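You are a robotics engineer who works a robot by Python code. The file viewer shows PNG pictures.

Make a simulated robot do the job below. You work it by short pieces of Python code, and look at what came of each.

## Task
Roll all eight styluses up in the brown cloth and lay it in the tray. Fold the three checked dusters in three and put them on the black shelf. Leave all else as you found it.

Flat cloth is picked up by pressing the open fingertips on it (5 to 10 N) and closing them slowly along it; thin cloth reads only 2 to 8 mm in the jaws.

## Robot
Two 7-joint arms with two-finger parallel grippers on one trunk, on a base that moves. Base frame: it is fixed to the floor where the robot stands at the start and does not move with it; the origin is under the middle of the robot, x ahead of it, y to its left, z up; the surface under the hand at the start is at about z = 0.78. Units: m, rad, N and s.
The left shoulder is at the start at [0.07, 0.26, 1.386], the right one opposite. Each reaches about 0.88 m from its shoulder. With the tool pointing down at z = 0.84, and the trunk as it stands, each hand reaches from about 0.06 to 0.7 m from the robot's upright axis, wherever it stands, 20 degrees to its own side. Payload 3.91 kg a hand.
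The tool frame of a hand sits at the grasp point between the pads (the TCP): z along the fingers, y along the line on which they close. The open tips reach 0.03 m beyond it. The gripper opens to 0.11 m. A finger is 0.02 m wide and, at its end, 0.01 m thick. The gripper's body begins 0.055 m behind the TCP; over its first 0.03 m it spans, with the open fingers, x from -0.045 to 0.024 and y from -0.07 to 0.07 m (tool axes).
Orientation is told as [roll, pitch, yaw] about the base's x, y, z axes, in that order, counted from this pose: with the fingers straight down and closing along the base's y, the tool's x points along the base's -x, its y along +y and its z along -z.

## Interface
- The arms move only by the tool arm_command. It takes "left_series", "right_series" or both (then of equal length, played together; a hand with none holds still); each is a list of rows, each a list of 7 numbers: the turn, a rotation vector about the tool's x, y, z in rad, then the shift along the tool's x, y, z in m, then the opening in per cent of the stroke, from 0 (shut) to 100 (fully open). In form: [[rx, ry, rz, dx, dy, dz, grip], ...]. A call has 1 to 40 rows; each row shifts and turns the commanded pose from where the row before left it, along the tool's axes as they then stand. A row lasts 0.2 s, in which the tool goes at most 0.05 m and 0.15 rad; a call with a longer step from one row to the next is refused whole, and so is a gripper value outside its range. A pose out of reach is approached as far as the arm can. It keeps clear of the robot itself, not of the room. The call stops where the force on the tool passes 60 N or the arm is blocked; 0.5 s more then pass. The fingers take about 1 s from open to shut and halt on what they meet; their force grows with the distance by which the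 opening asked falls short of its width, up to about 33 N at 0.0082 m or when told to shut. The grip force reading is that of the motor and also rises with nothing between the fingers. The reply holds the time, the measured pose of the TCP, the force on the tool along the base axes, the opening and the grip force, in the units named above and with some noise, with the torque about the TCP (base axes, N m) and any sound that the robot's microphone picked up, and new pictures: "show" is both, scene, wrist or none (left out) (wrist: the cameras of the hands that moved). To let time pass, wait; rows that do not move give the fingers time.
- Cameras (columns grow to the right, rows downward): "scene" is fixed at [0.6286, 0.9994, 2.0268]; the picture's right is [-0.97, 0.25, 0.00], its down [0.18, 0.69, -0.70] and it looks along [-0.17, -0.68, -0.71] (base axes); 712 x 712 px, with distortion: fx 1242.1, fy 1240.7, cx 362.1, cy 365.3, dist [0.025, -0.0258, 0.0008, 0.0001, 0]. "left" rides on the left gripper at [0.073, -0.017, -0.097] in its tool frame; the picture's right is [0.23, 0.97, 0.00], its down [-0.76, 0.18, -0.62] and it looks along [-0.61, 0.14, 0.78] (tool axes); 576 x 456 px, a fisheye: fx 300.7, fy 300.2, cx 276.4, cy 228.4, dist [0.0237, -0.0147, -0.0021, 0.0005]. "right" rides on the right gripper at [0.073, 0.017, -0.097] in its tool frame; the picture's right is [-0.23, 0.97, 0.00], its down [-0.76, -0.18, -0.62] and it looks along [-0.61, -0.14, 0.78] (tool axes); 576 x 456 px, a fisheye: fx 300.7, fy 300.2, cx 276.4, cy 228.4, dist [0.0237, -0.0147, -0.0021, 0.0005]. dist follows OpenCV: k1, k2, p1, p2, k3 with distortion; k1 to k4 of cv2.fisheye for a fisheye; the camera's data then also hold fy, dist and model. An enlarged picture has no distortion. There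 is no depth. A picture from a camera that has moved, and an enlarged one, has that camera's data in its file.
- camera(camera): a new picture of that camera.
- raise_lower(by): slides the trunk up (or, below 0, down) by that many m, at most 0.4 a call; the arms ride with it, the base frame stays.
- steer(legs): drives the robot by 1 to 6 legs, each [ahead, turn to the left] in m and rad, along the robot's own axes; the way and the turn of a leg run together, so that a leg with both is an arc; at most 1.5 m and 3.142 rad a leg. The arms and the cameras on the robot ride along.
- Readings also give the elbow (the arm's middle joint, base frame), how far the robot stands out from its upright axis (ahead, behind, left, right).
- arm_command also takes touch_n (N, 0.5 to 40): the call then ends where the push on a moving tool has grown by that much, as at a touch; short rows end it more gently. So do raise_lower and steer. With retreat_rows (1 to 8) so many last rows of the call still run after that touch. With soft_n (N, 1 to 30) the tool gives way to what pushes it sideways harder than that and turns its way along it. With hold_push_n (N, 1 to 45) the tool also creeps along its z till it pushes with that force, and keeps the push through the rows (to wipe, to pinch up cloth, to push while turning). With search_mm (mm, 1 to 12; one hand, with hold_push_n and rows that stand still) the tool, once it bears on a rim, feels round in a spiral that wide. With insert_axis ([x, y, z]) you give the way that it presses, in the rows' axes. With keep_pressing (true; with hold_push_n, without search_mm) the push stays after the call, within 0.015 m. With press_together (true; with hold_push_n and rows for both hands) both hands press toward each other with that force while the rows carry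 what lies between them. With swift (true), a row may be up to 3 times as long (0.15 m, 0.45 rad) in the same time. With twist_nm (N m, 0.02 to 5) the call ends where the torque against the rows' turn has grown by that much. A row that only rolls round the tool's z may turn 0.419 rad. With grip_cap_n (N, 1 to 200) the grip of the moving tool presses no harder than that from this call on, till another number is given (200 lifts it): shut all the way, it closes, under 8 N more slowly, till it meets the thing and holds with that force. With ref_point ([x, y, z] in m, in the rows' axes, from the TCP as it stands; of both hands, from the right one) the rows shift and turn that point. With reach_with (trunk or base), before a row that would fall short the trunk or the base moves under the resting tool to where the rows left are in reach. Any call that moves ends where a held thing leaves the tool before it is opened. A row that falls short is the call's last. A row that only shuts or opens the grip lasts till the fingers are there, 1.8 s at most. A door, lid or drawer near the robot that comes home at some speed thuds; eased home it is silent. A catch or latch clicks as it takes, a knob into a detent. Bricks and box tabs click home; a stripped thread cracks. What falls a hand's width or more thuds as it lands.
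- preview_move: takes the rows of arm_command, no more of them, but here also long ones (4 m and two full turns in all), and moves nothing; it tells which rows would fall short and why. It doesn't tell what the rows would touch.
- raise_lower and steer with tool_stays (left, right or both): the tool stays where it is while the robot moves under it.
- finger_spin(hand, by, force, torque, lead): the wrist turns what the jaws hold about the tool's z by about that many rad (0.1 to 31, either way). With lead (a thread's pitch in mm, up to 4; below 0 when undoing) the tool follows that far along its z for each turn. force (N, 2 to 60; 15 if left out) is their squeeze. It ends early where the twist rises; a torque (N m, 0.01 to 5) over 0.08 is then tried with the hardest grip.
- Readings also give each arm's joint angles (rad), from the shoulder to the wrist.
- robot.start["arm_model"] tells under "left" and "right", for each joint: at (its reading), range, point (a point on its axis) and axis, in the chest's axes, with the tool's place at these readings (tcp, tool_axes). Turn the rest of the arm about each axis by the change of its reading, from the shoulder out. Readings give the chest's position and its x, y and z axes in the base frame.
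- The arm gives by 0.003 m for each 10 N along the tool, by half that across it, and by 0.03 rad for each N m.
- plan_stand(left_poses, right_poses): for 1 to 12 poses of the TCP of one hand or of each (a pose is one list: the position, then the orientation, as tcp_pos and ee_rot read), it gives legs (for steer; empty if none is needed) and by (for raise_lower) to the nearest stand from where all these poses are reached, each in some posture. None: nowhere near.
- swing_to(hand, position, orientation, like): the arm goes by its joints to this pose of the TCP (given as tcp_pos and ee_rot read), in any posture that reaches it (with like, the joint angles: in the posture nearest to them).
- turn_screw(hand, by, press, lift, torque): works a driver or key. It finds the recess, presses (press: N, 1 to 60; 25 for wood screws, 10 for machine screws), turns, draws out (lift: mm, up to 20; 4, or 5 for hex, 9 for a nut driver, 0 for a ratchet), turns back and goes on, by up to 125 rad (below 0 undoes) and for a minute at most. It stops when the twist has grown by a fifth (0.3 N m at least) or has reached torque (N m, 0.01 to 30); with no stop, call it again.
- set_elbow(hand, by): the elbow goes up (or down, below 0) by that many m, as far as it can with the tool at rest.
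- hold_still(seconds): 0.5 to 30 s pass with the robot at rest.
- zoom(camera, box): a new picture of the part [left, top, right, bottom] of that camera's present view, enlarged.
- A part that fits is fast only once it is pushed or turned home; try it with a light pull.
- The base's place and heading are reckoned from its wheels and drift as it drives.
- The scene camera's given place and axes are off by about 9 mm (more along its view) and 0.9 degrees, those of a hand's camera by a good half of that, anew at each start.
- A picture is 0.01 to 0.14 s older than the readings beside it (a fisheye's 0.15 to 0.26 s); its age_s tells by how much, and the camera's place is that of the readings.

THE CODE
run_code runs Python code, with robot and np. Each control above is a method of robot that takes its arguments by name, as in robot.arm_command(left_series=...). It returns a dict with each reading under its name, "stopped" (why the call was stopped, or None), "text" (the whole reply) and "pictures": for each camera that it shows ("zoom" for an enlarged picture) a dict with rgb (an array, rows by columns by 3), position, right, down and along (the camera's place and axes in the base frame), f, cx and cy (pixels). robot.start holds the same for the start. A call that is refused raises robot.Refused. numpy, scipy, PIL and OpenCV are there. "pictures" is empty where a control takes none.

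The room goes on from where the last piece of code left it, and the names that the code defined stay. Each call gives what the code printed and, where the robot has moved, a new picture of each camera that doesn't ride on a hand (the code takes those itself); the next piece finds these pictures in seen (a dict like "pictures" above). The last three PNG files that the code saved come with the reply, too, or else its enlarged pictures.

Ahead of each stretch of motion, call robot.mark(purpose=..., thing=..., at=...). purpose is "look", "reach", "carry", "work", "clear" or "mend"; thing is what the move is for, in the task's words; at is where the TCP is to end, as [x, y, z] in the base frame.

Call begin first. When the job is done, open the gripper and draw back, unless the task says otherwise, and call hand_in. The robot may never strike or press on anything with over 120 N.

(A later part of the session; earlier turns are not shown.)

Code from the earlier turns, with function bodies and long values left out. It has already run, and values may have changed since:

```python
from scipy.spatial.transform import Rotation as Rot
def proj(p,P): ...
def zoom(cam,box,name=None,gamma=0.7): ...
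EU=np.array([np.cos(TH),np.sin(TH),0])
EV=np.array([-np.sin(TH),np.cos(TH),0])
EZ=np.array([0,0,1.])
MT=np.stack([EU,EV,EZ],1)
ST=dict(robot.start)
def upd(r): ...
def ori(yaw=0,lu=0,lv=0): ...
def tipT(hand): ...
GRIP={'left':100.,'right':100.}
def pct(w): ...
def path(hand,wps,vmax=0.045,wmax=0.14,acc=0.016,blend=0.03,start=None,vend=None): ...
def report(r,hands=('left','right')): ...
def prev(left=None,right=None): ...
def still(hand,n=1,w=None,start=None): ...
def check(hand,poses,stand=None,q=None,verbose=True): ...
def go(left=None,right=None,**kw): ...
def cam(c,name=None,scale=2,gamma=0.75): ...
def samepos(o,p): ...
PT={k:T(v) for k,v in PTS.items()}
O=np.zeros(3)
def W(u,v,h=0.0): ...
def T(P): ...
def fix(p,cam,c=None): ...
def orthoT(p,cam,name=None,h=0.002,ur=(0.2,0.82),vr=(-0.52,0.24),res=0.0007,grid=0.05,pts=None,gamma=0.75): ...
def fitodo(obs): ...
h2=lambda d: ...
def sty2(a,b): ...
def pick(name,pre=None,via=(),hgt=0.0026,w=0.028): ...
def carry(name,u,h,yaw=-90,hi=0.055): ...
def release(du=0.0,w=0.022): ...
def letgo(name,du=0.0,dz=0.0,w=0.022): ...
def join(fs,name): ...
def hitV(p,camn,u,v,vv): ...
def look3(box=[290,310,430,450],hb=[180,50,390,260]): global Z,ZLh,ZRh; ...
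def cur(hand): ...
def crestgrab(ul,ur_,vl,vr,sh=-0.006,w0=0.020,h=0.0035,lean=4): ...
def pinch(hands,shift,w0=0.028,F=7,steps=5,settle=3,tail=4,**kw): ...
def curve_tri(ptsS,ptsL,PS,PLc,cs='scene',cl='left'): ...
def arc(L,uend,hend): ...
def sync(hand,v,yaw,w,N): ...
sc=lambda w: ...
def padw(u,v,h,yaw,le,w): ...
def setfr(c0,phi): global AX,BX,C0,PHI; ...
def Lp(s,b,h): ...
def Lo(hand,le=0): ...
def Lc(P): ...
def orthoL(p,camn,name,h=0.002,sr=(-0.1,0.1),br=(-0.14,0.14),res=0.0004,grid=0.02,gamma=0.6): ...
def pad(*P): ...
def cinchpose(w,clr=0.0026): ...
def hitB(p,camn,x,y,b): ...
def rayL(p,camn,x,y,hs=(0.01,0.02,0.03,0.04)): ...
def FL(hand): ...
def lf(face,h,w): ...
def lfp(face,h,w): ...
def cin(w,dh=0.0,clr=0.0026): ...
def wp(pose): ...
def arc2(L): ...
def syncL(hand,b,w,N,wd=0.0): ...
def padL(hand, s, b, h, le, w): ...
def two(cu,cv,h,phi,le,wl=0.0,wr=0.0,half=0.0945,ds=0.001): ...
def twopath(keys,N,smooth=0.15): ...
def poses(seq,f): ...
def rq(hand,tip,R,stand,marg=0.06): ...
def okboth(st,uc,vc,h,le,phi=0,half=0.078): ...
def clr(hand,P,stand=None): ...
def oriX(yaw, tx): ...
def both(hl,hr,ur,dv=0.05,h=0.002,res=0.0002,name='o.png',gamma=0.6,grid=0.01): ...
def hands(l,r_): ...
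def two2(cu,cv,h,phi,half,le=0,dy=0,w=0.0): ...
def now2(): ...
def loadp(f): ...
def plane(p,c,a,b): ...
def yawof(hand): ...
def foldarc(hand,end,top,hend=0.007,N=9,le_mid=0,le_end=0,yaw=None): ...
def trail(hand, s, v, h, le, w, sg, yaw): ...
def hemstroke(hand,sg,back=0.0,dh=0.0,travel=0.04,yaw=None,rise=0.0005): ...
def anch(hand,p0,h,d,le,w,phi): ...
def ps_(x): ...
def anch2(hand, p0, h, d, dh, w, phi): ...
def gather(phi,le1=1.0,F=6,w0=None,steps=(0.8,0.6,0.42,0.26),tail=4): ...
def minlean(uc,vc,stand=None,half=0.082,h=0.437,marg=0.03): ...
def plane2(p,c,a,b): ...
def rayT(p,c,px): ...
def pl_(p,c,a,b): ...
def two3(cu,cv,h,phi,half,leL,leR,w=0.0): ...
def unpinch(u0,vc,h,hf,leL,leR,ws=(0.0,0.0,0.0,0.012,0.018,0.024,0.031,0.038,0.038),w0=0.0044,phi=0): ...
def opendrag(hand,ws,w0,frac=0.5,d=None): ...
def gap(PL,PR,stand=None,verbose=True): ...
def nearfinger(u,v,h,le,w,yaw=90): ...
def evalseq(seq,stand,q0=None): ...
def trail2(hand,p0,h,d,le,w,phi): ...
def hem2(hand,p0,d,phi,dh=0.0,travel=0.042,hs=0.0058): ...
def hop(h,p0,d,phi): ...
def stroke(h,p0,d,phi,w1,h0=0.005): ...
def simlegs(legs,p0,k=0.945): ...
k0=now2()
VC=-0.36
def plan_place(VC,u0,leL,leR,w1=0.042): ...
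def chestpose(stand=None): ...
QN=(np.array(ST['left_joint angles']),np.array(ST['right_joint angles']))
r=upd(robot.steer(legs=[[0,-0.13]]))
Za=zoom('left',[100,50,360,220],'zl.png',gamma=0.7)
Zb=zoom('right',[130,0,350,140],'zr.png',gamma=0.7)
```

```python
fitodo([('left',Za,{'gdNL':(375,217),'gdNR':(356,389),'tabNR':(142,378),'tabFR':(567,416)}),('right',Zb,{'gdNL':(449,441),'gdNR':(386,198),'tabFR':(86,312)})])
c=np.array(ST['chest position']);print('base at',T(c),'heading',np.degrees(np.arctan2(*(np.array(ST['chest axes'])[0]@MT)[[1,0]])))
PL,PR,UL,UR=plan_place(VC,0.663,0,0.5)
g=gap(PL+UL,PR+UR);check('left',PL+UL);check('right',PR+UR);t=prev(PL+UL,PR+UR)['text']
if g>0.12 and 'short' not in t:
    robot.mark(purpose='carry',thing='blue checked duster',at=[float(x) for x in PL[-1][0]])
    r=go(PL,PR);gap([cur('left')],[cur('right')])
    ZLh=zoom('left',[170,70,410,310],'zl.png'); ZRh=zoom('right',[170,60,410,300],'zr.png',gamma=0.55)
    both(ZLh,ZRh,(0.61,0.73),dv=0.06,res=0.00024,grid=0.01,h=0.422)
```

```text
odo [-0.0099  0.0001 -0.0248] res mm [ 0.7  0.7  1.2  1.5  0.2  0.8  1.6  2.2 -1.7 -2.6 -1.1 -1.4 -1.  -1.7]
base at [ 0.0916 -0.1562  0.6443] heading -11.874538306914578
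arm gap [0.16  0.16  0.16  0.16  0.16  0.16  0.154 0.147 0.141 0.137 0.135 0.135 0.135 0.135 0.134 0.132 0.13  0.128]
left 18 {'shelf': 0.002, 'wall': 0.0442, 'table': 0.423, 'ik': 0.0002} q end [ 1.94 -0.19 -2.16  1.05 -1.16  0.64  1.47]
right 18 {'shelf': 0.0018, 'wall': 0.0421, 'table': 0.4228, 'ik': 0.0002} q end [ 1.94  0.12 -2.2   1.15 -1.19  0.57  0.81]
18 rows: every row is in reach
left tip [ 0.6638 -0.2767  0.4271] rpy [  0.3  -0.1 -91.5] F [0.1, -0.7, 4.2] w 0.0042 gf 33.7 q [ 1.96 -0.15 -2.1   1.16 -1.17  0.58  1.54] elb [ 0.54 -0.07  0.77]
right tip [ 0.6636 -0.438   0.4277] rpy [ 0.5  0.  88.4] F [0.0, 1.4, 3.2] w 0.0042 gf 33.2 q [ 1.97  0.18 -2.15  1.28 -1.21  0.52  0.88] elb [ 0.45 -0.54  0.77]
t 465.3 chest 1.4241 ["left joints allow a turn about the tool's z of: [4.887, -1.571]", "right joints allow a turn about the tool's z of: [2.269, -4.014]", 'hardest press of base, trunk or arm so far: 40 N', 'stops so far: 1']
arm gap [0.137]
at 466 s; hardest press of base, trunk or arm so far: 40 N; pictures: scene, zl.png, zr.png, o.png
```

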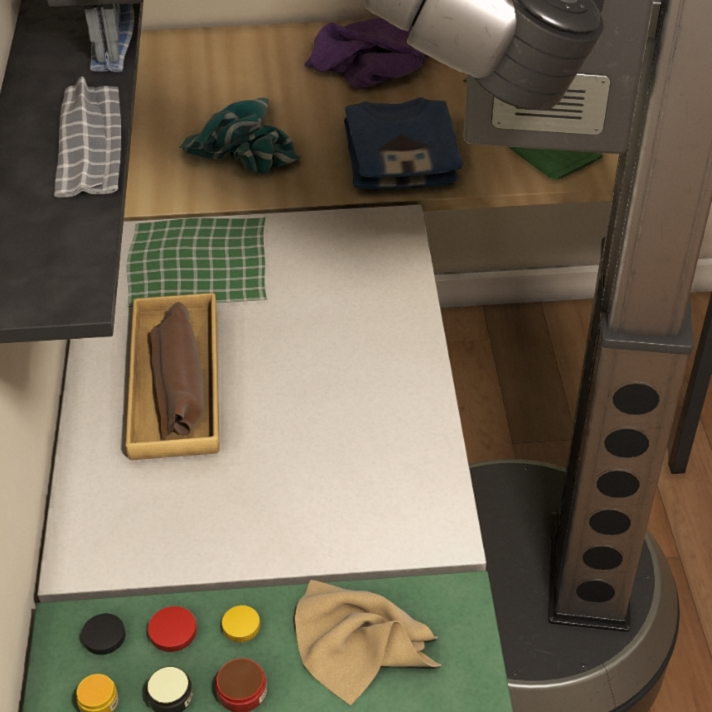

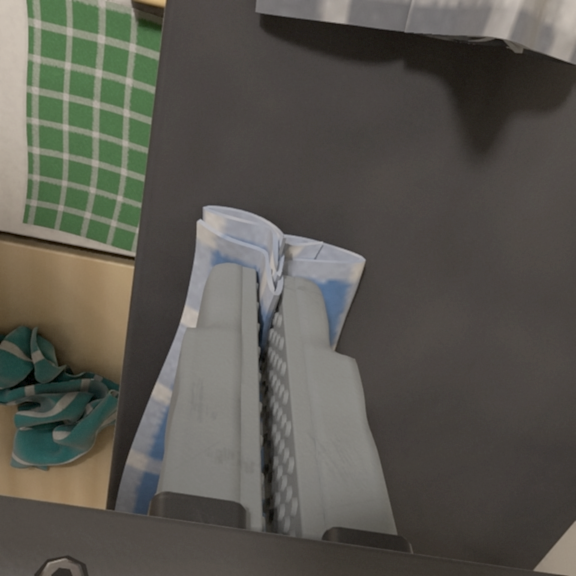

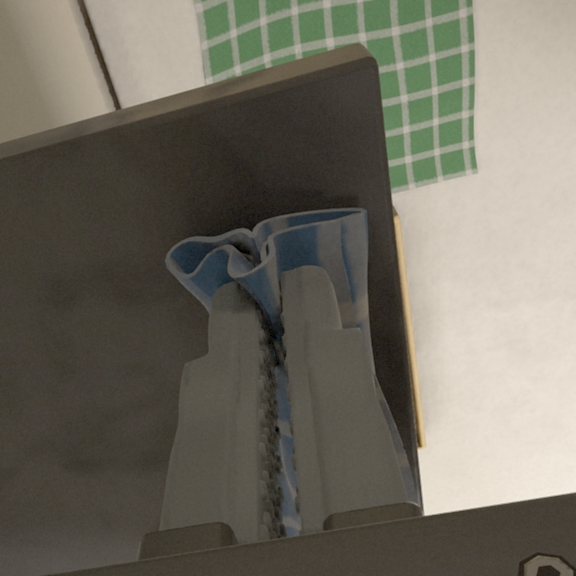

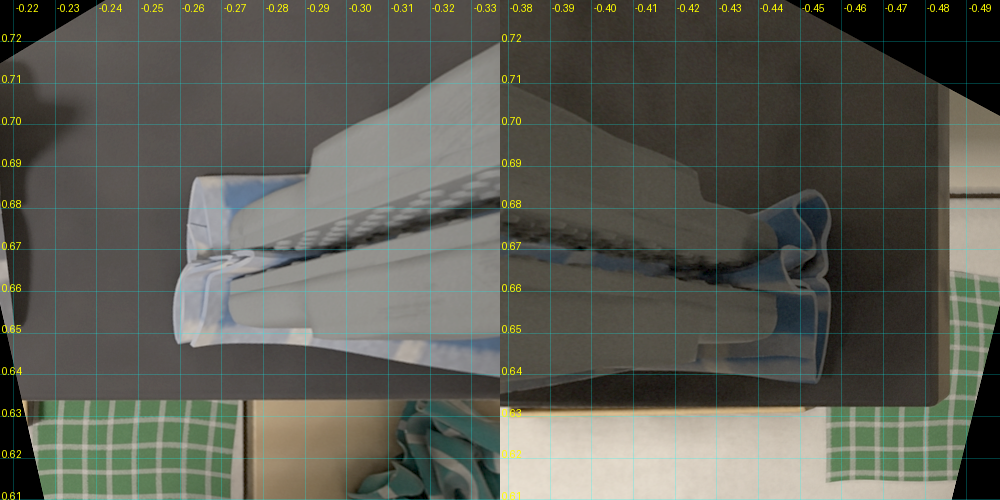

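```python
def loosen(h,w=0.013,dz=-0.003,du=0.005):
    p,R=cur(h);return [(p+EU*du*0.5+EZ*dz*0.5,R,pct(w*0.8)),(p+EU*du+EZ*dz,R,pct(w))]
def spread(h,w1,du,n=5,start=None,w0=0.013):
    p,R=cur(h) if start is None else start[:2]
    P=[(p,R,pct(w0))]*2+[(p+EU*du*f,R,pct(w0+(w1-w0)*f)) for f in np.linspace(0,1,n+1)[1:]]
    return P+[P[-1]]
aL,aR=loosen('left'),loosen('right')
bL,bR=spread('left',0.042,0.019,start=aL[-1]),spread('right',0.045,0.021,start=aR[-1])
g=gap(aL+bL,aR+bR);t=prev(aL+bL,aR+bR)['text']
if g>0.12 and 'short' not in t:
    robot.mark(purpose='work',thing='blue checked duster',at=[float(x) for x in bL[-1][0]])
    r=go(aL,aR)
    r=go(spread('left',0.042,0.019),spread('right',0.045,0.021),hold_push_n=5);gap([cur('left')],[cur('right')])
    ZLh=zoom('left',[170,70,410,310],'zl.png'); ZRh=zoom('right',[170,60,410,300],'zr.png',gamma=0.55)
    both(ZLh,ZRh,(0.61,0.74),dv=0.06,res=0.00024,grid=0.01,h=0.422)
```

```text
arm gap [0.136 0.135 0.135 0.135 0.134 0.132 0.131 0.129 0.127 0.127]
10 rows: every row is in reach
left tip [ 0.6691 -0.2772  0.4247] rpy [ -0.1  -0.1 -91.5] F [-0.2, -0.4, 1.5] w 0.013 gf 0.3 q [ 1.95 -0.16 -2.11  1.13 -1.17  0.6   1.51] elb [ 0.54 -0.07  0.77]
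right tip [ 0.6689 -0.4372  0.4248] rpy [ 0.5  0.  88.4] F [0.1, 0.0, 0.0] w 0.0133 gf 0.1 q [ 1.96  0.16 -2.15  1.25 -1.2   0.53  0.86] elb [ 0.45 -0.53  0.77]
t 466.7 chest 1.424 ["left joints allow a turn about the tool's z of: [4.887, -1.571]", "right joints allow a turn about the tool's z of: [2.269, -4.014]", 'hardest press of base, trunk or arm so far: 40 N', 'stops so far: 1']
left tip [ 0.6869 -0.277   0.4217] rpy [ -0.1  -0.1 -91.5] F [-1.4, -0.1, 4.4] w 0.0419 gf 0.1 q [ 1.94 -0.2  -2.17  1.02 -1.17  0.65  1.44] elb [ 0.53 -0.08  0.76]
right tip [ 0.6886 -0.4368  0.4208] rpy [ 0.4  0.1 88.4] F [0.1, -0.5, 4.6] w 0.0447 gf 0.1 q [ 1.93  0.1  -2.2   1.1  -1.2   0.59  0.79] elb [ 0.46 -0.51  0.76]
t 468.9 chest 1.4241 ["left joints allow a turn about the tool's z of: [4.712, -1.745]", "right joints allow a turn about the tool's z of: [2.269, -4.014]", 'hardest press of base, trunk or arm so far: 40 N', 'stops so far: 1']
arm gap [0.125]
at 469 s; hardest press of base, trunk or arm so far: 40 N; pictures: scene, zl.png, zr.png, o.png
```

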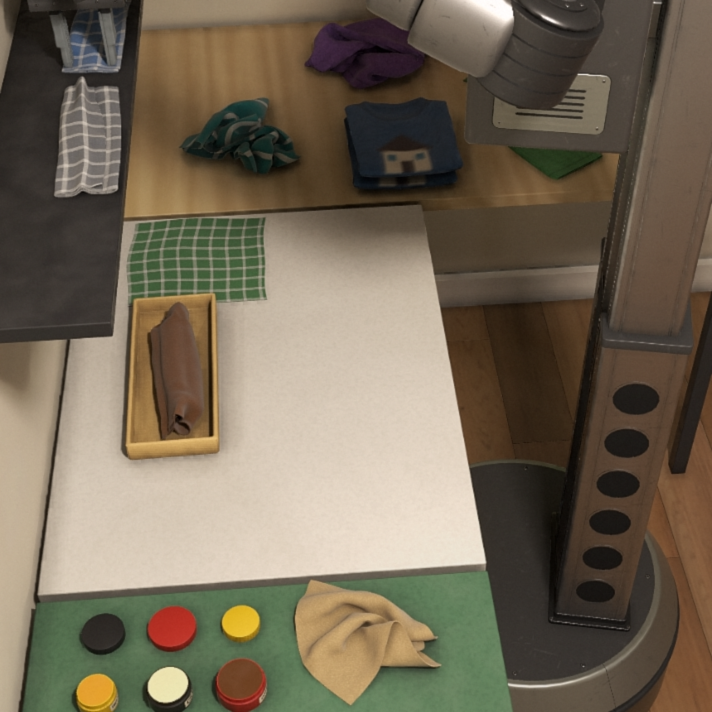

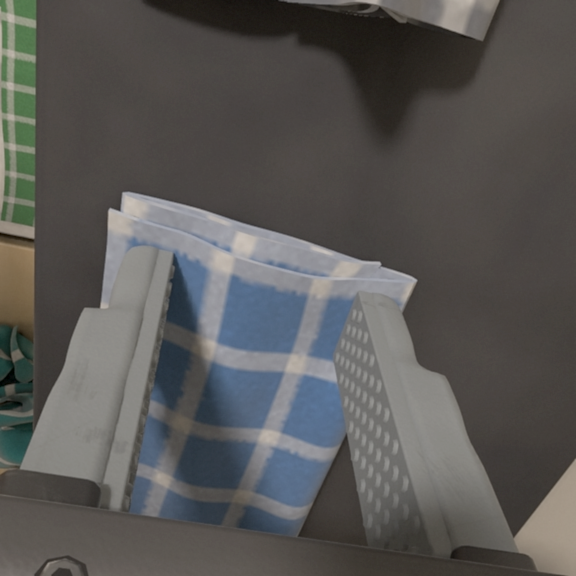

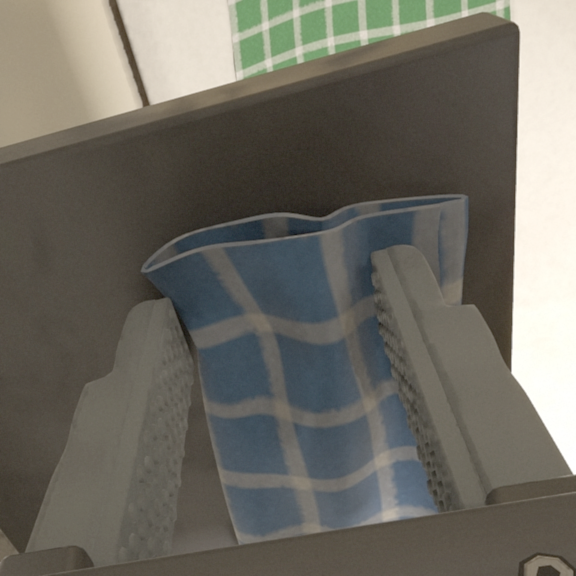

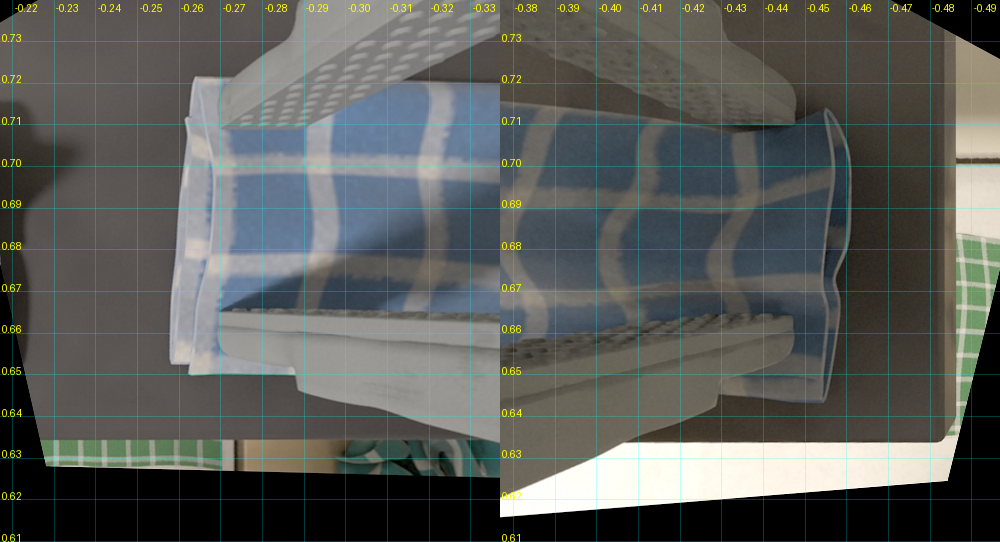

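```python
tl,tr=tipT('left'),tipT('right')
PL=path('left',[((tl[0],tl[1],0.442),None,None,0.008),((0.691,-0.235,0.452),ori(-90,0),0.022,0.01),((0.693,-0.203,0.446),ori(-90,1),0.018)],vmax=0.02,acc=0.012)
PR=path('right',[((tr[0]-0.001,tr[1],0.445),None,None,0.01),((0.60,-0.43,0.47),ori(90,-3),0.06,0.04),((0.50,-0.41,0.44),ori(90,-3),0.08,0.06),((0.49,-0.39,0.12),ori(90,0),0.10,0.05),((0.50,-0.386,0.06),ori(90,0),0.10)],vmax=0.048,acc=0.016)
pad(PL,PR);gap(PL,PR);check('left',PL);check('right',PR)
robot.mark(purpose='clear',thing='blue checked duster',at=[float(x) for x in PR[-1][0]])
prev(PL,PR);clr('right',PR[3:])
```

```text
arm gap [0.124 0.129 0.162 0.202 0.237 0.263 0.27  0.277 0.285 0.289 0.302 0.322 0.34  0.354 0.363 0.367 0.367]
left 17 {'shelf': 0.0069, 'wall': 0.0292, 'table': 0.4279, 'ik': 0.0001} q end [ 2.    0.01 -2.13  1.24 -1.19  0.6   1.43]
right 17 {'shelf': 0.0096, 'wall': 0.0364, 'table': 0.06, 'ik': 0.0001} q end [ 1.26  0.22 -2.21  1.48 -0.84 -0.24  1.06]
17 rows: every row is in reach
[ 0.589 -0.427  0.464] shelf [0.374 0.283 0.21  0.168 0.36  0.339 0.32 ] elb [ 0.4  -0.59  0.8 ] j5 [ 0.549 -0.416  0.755] e 0.0
[ 0.543 -0.419  0.453] shelf [0.376 0.287 0.212 0.173 0.365 0.345 0.325] elb [ 0.4  -0.61  0.8 ] j5 [ 0.506 -0.413  0.745] e 0.0
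[ 0.508 -0.411  0.423] shelf [0.361 0.273 0.199 0.165 0.351 0.331 0.312] elb [ 0.4  -0.62  0.78] j5 [ 0.478 -0.408  0.717] e 0.0
[ 0.498 -0.406  0.377] shelf [0.326 0.234 0.167 0.138 0.316 0.295 0.275] elb [ 0.41 -0.62  0.75] j5 [ 0.478 -0.405  0.673] e 0.0
[ 0.497 -0.403  0.329] shelf [0.289 0.19  0.132 0.111 0.276 0.254 0.233] elb [ 0.43 -0.61  0.72] j5 [ 0.487 -0.403  0.626] e 0.0
[ 0.495 -0.4    0.281] shelf [0.253 0.147 0.103 0.096 0.238 0.215 0.192] elb [ 0.44 -0.6   0.68] j5 [ 0.494 -0.401  0.579] e 0.0
[ 0.494 -0.397  0.234] shelf [0.22  0.109 0.085 0.094 0.203 0.179 0.154] elb [ 0.44 -0.6   0.64] j5 [ 0.501 -0.4    0.53 ] e 0.0
[ 0.492 -0.394  0.186] shelf [0.191 0.078 0.081 0.103 0.172 0.147 0.123] elb [ 0.44 -0.59  0.61] j5 [ 0.505 -0.399  0.482] e 0.0
[ 0.491 -0.391  0.142] shelf [0.169 0.062 0.086 0.123 0.149 0.124 0.101] elb [ 0.44 -0.58  0.57] j5 [ 0.508 -0.398  0.437] e 0.0
[ 0.493 -0.389  0.107] shelf [0.155 0.058 0.098 0.143 0.135 0.112 0.091] elb [ 0.44 -0.57  0.55] j5 [ 0.511 -0.397  0.402] e 0.0
[ 0.496 -0.387  0.082] shelf [0.147 0.058 0.108 0.159 0.128 0.105 0.087] elb [ 0.44 -0.56  0.53] j5 [ 0.514 -0.396  0.377] e 0.0
[ 0.499 -0.386  0.066] shelf [0.143 0.06  0.116 0.17  0.124 0.103 0.087] elb [ 0.44 -0.55  0.52] j5 [ 0.516 -0.395  0.362] e 0.0
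[ 0.5   -0.386  0.06 ] shelf [0.142 0.062 0.12  0.174 0.123 0.103 0.086] elb [ 0.44 -0.55  0.51] j5 [ 0.516 -0.395  0.355] e 0.0001
[ 0.5   -0.386  0.06 ] shelf [0.142 0.062 0.12  0.174 0.123 0.103 0.086] elb [ 0.44 -0.55  0.51] j5 [ 0.516 -0.395  0.355] e 0.0001
at 469 s; hardest press of base, trunk or arm so far: 40 N; pictures: scene
```

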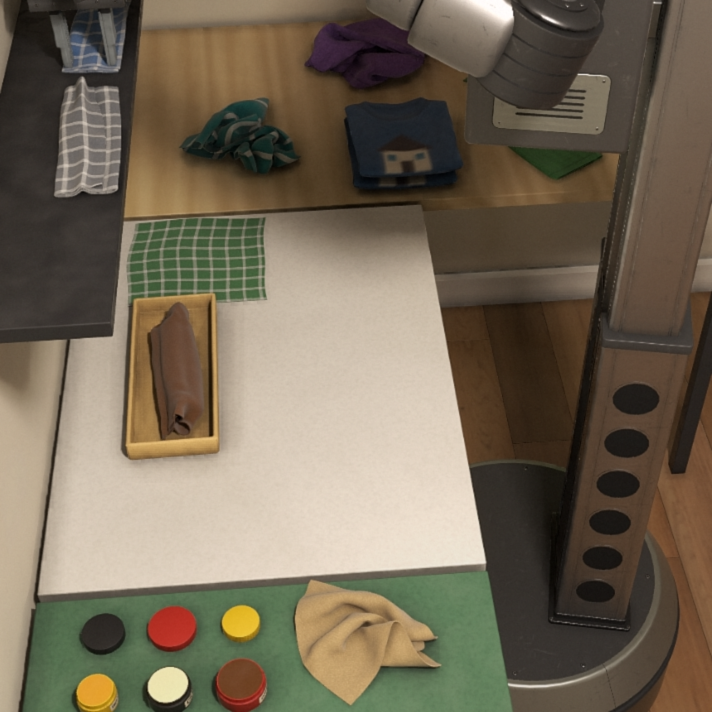

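```python
PR=path('right',[((tr[0]-0.001,tr[1],0.445),None,None,0.01),((0.60,-0.43,0.47),ori(90,-3),0.06,0.04),((0.50,-0.41,0.44),ori(90,-3),0.07,0.06),((0.49,-0.39,0.11),ori(90,0),0.08,0.05),((0.525,-0.386,0.04),ori(90,0),0.08)],vmax=0.048,acc=0.016)
PL=PL[:len(PR)];pad(PL,PR);check('right',PR)
r=go(PL,PR)
ZLh=zoom('left',[170,70,410,310],'zl.png')
orthoT(ZLh,'left','o.png',h=0.424,ur=(0.62,0.74),vr=(-0.28,-0.13),res=0.0002,grid=0.01,gamma=0.6)
SS=zoom('scene',[20,0,180,160],'z.png',gamma=0.6)
```

```text
right 18 {'shelf': 0.0092, 'wall': 0.0364, 'table': 0.04, 'ik': 0.0001} q end [ 1.22  0.17 -2.22  1.31 -0.81 -0.17  0.99]
left tip [ 0.6937 -0.2036  0.4455] rpy [ -0.7  -0.1 -91.5] F [0.0, -0.4, 0.1] w 0.02 gf 0.0 q [ 2.    0.02 -2.11  1.25 -1.19  0.58  1.44] elb [ 0.55 -0.    0.79]
right tip [ 0.525  -0.3874  0.0391] rpy [ 0.   0.1 88.8] F [0.2, 0.0, -0.1] w 0.0798 gf 0.1 q [ 1.2   0.18 -2.17  1.31 -0.84 -0.19  0.96] elb [ 0.44 -0.54  0.49]
t 472.8 chest 1.4243 ["left joints allow a turn about the tool's z of: [4.712, -1.571]", "right joints allow a turn about the tool's z of: [5.236, -4.189]", 'hardest press of base, trunk or arm so far: 40 N', 'stops so far: 1']
at 473 s; hardest press of base, trunk or arm so far: 40 N; pictures: scene, zl.png, o.png, z.png
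```

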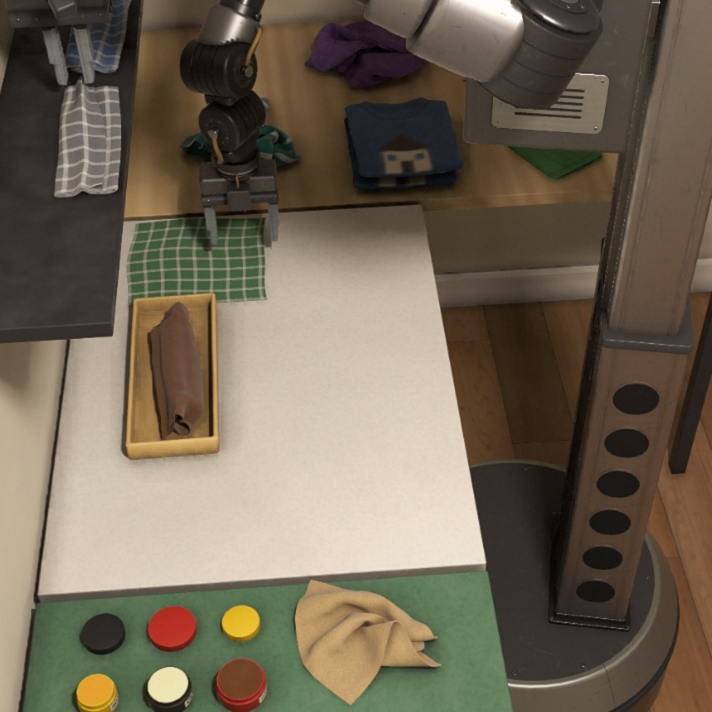

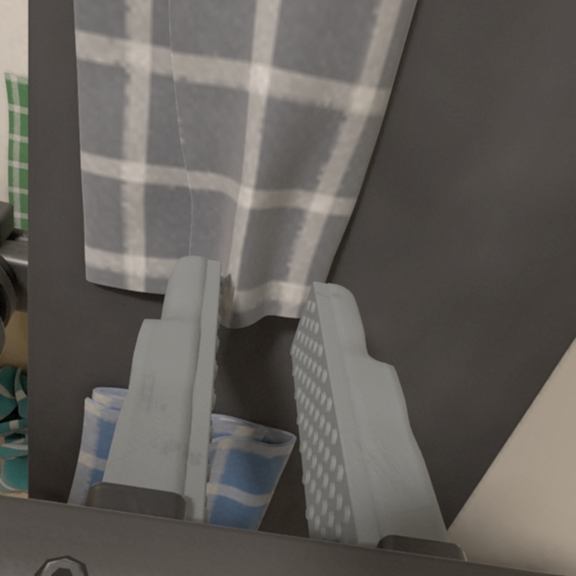

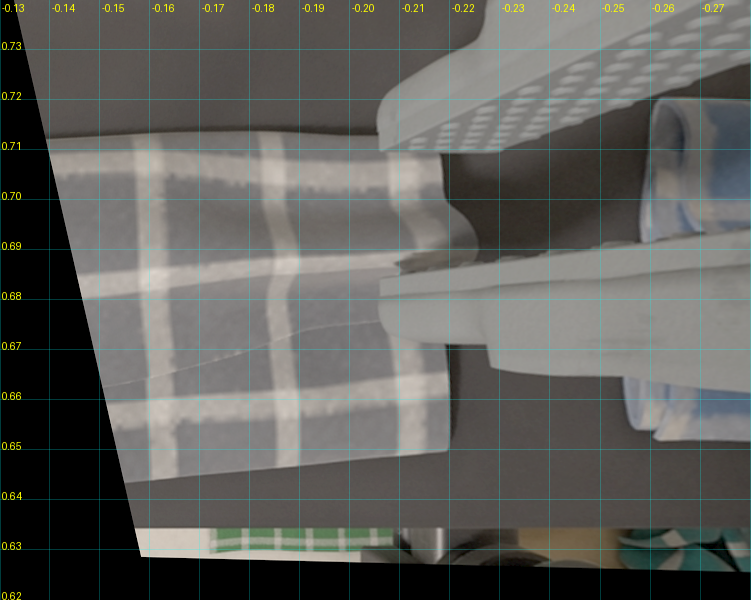

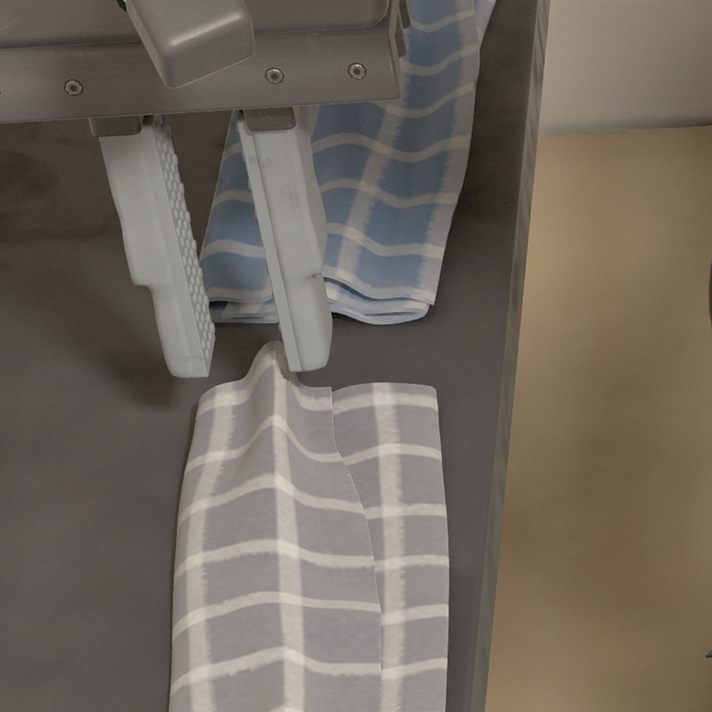

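```python
PL=path('left',[((0.691,-0.205,0.425),ori(-90,1),0.018)],vmax=0.014,acc=0.012)
robot.mark(purpose='mend',thing='grey checked duster',at=[float(x) for x in PL[-1][0]])
r=go(PL)
p,R=cur('left')
D=[(p,R,pct(0.018))]*3+[(p+EU*du+EV*dv,R,pct(w)) for du,dv,w in ((-0.001,-0.003,0.023),(-0.002,-0.008,0.028),(-0.003,-0.014,0.033),(-0.004,-0.020,0.037),(-0.004,-0.024,0.037),(-0.004,-0.024,0.037))]
gap(D,[])
r=go(D,hold_push_n=5)
ZLh=zoom('left',[170,70,410,310],'zl.png')
orthoT(ZLh,'left','o.png',h=0.424,ur=(0.62,0.74),vr=(-0.29,-0.14),res=0.0002,grid=0.01,gamma=0.6)
SS=zoom('scene',[20,30,180,190],'z.png',gamma=0.6)
```

```text
left tip [ 0.6903 -0.2051  0.4252] rpy [ -1.3  -0.1 -90.9] F [0.1, -0.5, 0.3] w 0.0172 gf 0.0 q [ 1.96  0.02 -2.11  1.26 -1.18  0.55  1.46] elb [ 0.56 -0.01  0.77]
t 474.1 chest 1.4243 ["left joints allow a turn about the tool's z of: [4.712, -1.571]", 'hardest press of base, trunk or arm so far: 40 N', 'stops so far: 1']
arm gap [0.354 0.354 0.354 0.352 0.349 0.345 0.342 0.34  0.34 ]
left tip [ 0.6865 -0.2285  0.4209] rpy [ -1.1   0.  -91. ] F [0.5, 0.9, 5.3] w 0.0364 gf 0.1 q [ 1.94 -0.04 -2.1   1.2  -1.19  0.56  1.46] elb [ 0.55 -0.03  0.77]
t 476.2 chest 1.4244 ["left joints allow a turn about the tool's z of: [4.712, -1.571]", 'hardest press of base, trunk or arm so far: 40 N', 'stops so far: 1']
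at 476 s; hardest press of base, trunk or arm so far: 40 N; pictures: scene, zl.png, o.png, z.png
```

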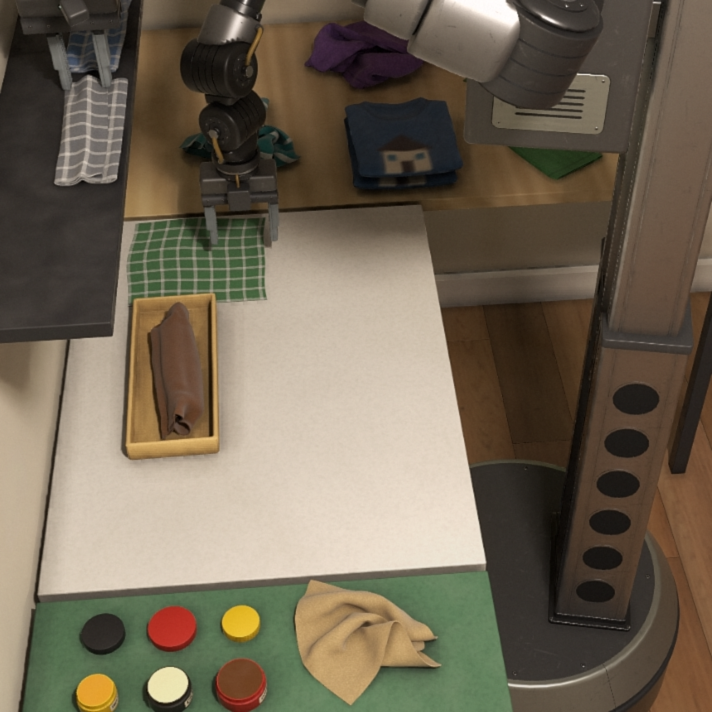

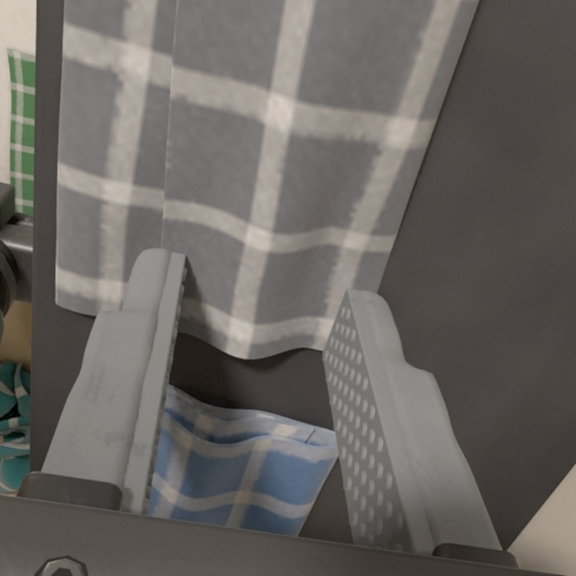

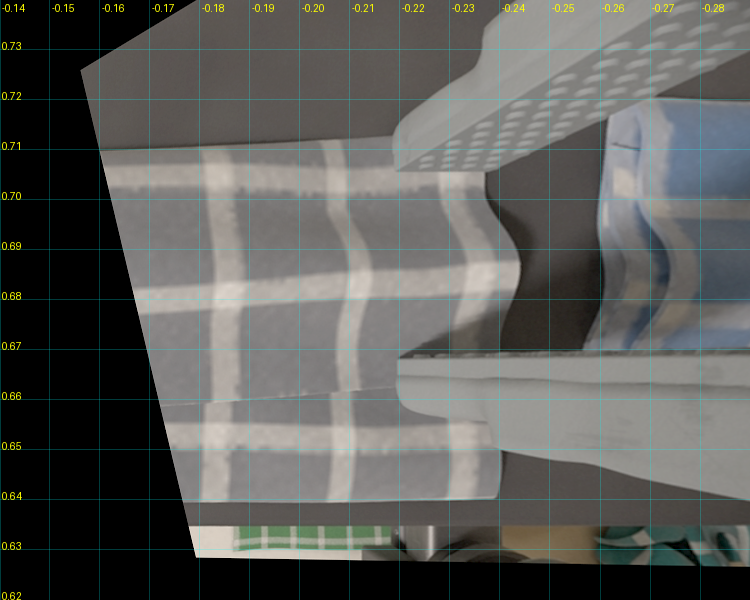

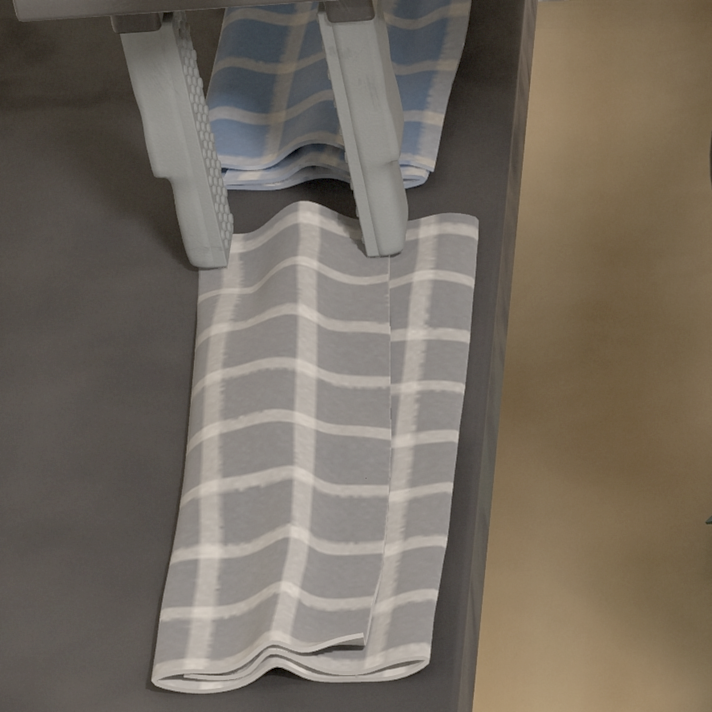

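```python
tl=tipT('left');p,R=cur('left')
PL=[(p+EU*d+EZ*0.0003,R,GRIP['left']) for d in (0.002,0.005,0.007)]
PL+=path('left',[((tl[0]+0.007,tl[1],0.445),None,None,0.008),((0.62,-0.22,0.47),ori(-90,-2),0.028,0.03),((0.48,-0.21,0.46),ori(-90,-3),0.028)],start=PL[-1],vmax=0.045,acc=0.02)
PR=path('right',[((0.548,-0.388,0.018),ori(90,0),0.08,0.01),((0.55,-0.388,0.004),ori(90,0),0.08)],vmax=0.012,acc=0.01)
PR=still('right',max(0,len(PL)-len(PR)))+PR
pad(PL,PR);gap(PL,PR);check('left',PL);check('right',PR)
robot.mark(purpose='reach',thing='green checked duster',at=[float(x) for x in PR[-1][0]])
r=go(PL,PR)
HR=cam('right','r.png')
st_=(cur('right')[0],cur('right')[1],GRIP['right']);h0=float(tipT('right')[2])
D=[st_]*3+path('right',[((0.52,-0.391,h0),None,None,0.02),((0.39,-0.389,h0),None,None,0.025),((0.36,-0.337,h0),None,None)],vmax=0.032,acc=0.01,start=st_)
g=gap([],D);check('right',D);prev(None,D)
SS=zoom('scene',[10,0,210,200],'z.png',gamma=0.6)
```

```text
arm gap [0.339 0.34  0.341 0.348 0.356 0.351 0.346 0.338 0.335 0.332 0.332 0.333 0.333]
left 13 {'shelf': 0.0, 'wall': 0.0284, 'table': 0.4207, 'ik': 0.0001} q end [ 2.06  0.06 -1.73  2.09 -1.25  0.32  2.26]
right 13 {'shelf': 0.0534, 'wall': 0.1696, 'table': 0.004, 'ik': 0.0002} q end [ 1.13  0.1  -2.2   1.04 -0.79 -0.08  0.85]
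left tip [ 0.4803 -0.2095  0.4605] rpy [  2.9  -0.2 -91.5] F [0.0, -0.6, -0.3] w 0.0278 gf 0.2 q [ 2.11  0.05 -1.78  2.1  -1.17  0.33  2.27] elb [0.53 0.01 0.83]
right tip [ 0.5501 -0.3879  0.0037] rpy [ 0.   0.1 88.8] F [-0.1, 0.1, 0.0] w 0.0798 gf 0.1 q [ 1.11  0.11 -2.14  1.03 -0.82 -0.11  0.8 ] elb [ 0.43 -0.51  0.46]
t 479.0 chest 1.4246 ["left joints allow a turn about the tool's z of: [5.236, -0.698]", "right joints allow a turn about the tool's z of: [4.887, -4.014]", 'hardest press of base, trunk or arm so far: 40 N', 'stops so far: 1']
arm gap [0.338 0.338 0.338 0.341 0.349 0.36  0.368 0.375 0.383 0.383 0.377 0.371 0.368 0.367]
right 14 {'shelf': 0.0647, 'wall': 0.1677, 'table': 0.0037, 'ik': 0.0001} q end [ 0.99  0.23 -2.17  1.67 -0.88 -0.63  1.18]
14 rows: every row is in reach
at 479 s; hardest press of base, trunk or arm so far: 40 N; pictures: scene, r.png, z.png
```

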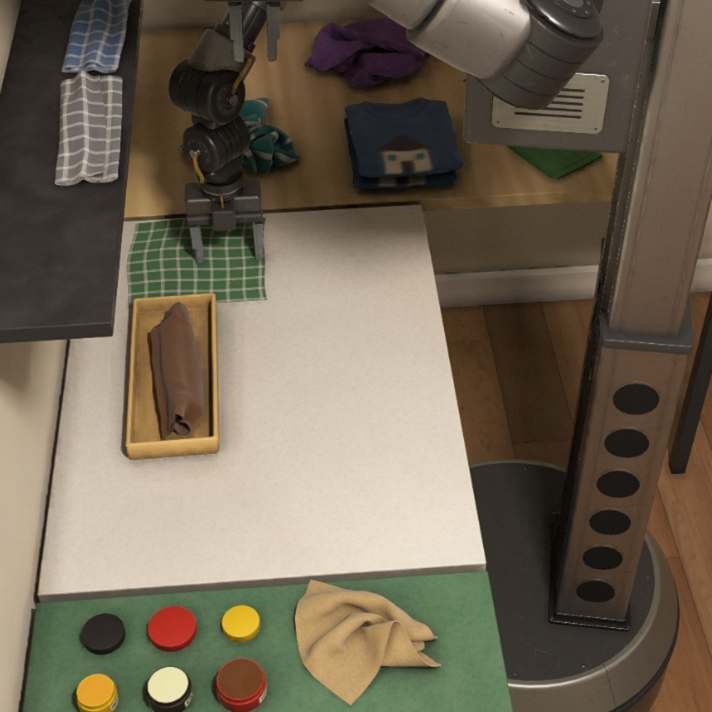

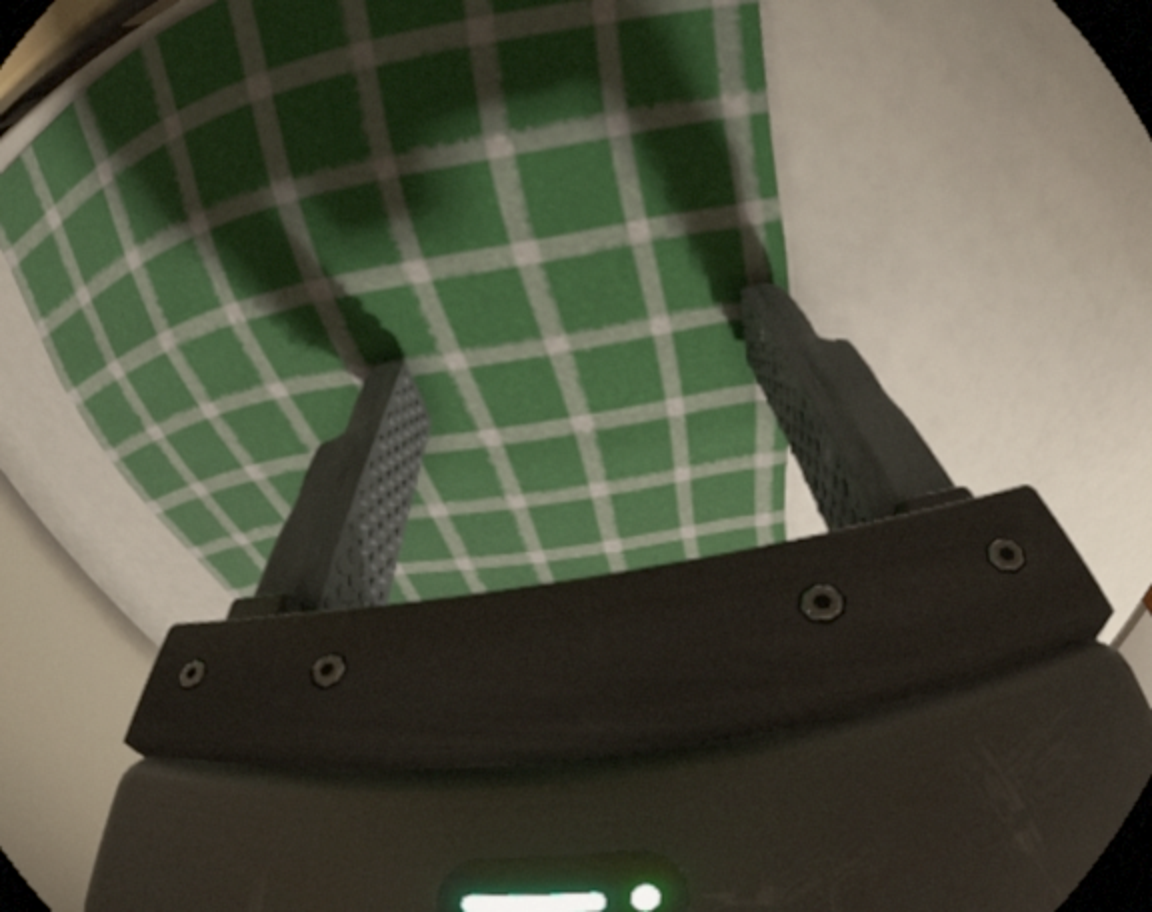

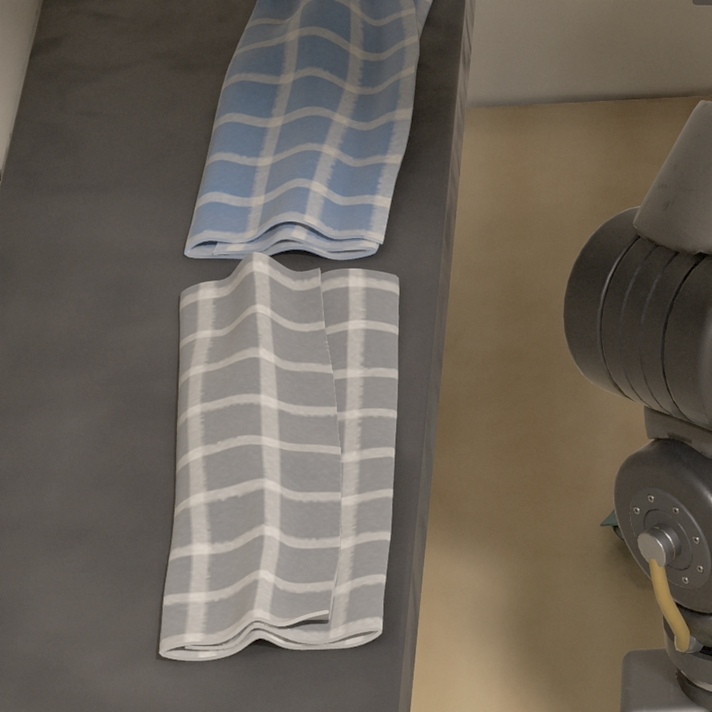

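```python
robot.mark(purpose='work',thing='green checked duster',at=[float(x) for x in D[-1][0]])
r=go(None,D,hold_push_n=3)
pz=zoom('scene',[245,200,415,340],'z.png')
orthoT(pz,'scene','o.png',h=0.001,ur=(0.27,0.54),vr=(-0.47,-0.20),res=0.0004,grid=0.02);
```

```text
right tip [ 0.3599 -0.3365  0.0017] rpy [ 0.1  0.2 88.8] F [0.1, -0.3, 0.9] w 0.0798 gf 0.5 q [ 0.96  0.24 -2.11  1.66 -0.91 -0.65  1.15] elb [ 0.38 -0.55  0.42]
t 482.3 chest 1.4246 ["right joints allow a turn about the tool's z of: [5.585, -4.363]", 'hardest press of base, trunk or arm so far: 40 N', 'stops so far: 1']
at 482 s; hardest press of base, trunk or arm so far: 40 N; pictures: scene, z.png, o.png
```

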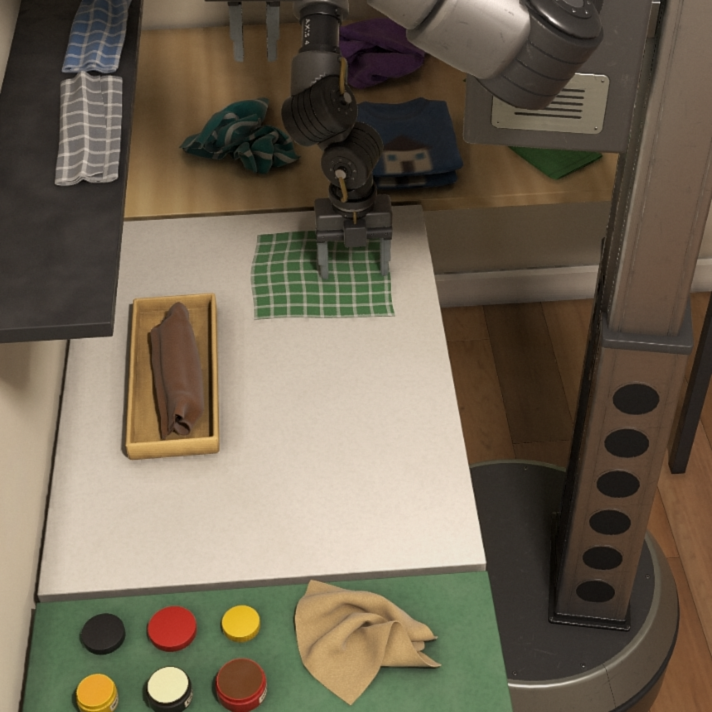

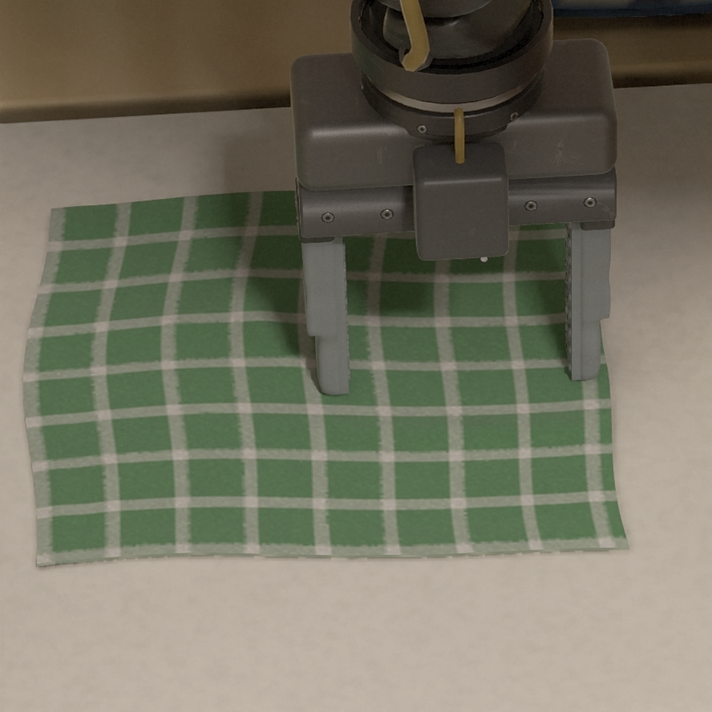

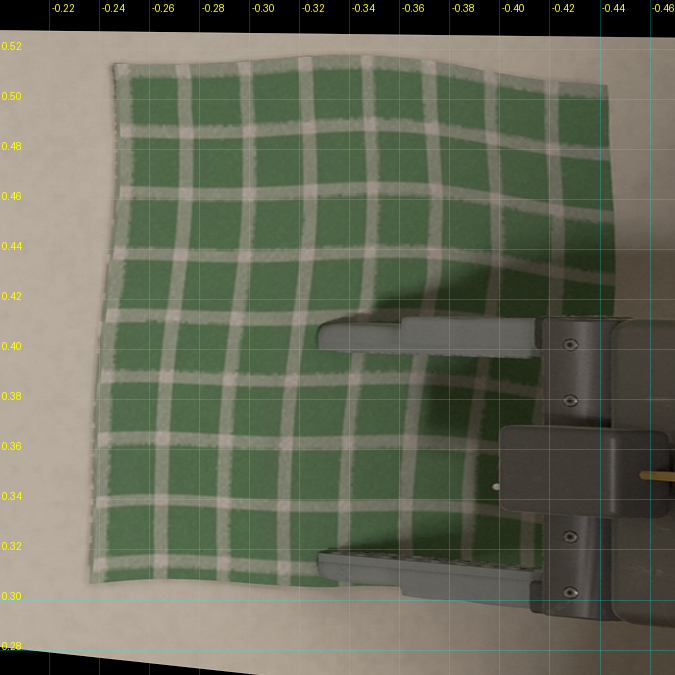

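```python
phi=-2.4;A_=np.array([np.cos(np.radians(phi)),np.sin(np.radians(phi))])
t=tipT('right')
PR=path('right',[((t[0],t[1],0.013),None,None,0.006),((0.338,-0.38,0.028),ori(89),0.045,0.03),((0.320,-0.415,0.016),ori(90+phi),0.028)],vmax=0.025,acc=0.012)
PL=path('left',[((0.38,-0.23,0.30),ori(-91,0),0.028,0.1),((0.328,-0.25,0.07),ori(-90+phi),0.028,0.03),((0.326,-0.254,0.016),ori(-90+phi),0.028)],vmax=0.048,acc=0.016)
pad(PL,PR);g=gap(PL,PR);check('left',PL);check('right',PR)
robot.mark(purpose='reach',thing='green checked duster',at=[float(x) for x in PL[-1][0]])
r=go(PL,PR)
ZLh=zoom('left',[220,70,520,370],None); ZRh=zoom('right',[50,50,370,370],None)
both(ZLh,ZRh,(0.28,0.53),dv=0.05,res=0.00028,grid=0.01,h=0.001)
```

```text
arm gap [0.359 0.338 0.313 0.29  0.271 0.25  0.227 0.208 0.184 0.169 0.165 0.164 0.162 0.161 0.161]
left 15 {'shelf': 0.0955, 'wall': 0.1672, 'table': 0.016, 'ik': 0.0002} q end [ 1.08 -0.4  -2.46  1.45 -0.85 -0.37  2.08]
right 15 {'shelf': 0.1728, 'wall': 0.3204, 'table': 0.0077, 'ik': 0.0001} q end [ 0.98  0.48 -2.17  1.84 -0.81 -0.72  1.07]
left tip [ 0.3266 -0.2524  0.0148] rpy [  0.    0.2 -93.9] F [0.1, -0.6, 0.3] w 0.0278 gf 0.0 q [ 0.88 -0.22 -2.08  1.39 -1.12 -0.6   1.81] elb [ 0.46 -0.07  0.4 ]
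right tip [ 0.3204 -0.415   0.0149] rpy [-0.1 -0.4 85.8] F [0.2, 0.0, -0.2] w 0.0294 gf 0.1 q [ 0.97  0.49 -2.15  1.84 -0.8  -0.72  1.06] elb [ 0.35 -0.63  0.43]
t 485.4 chest 1.4239 ["left joints allow a turn about the tool's z of: [1.222, -4.014]", "right joints allow a turn about the tool's z of: [2.269, -4.189]", 'hardest press of base, trunk or arm so far: 40 N', 'stops so far: 1']
at 485 s; hardest press of base, trunk or arm so far: 40 N; pictures: scene, o.png
```

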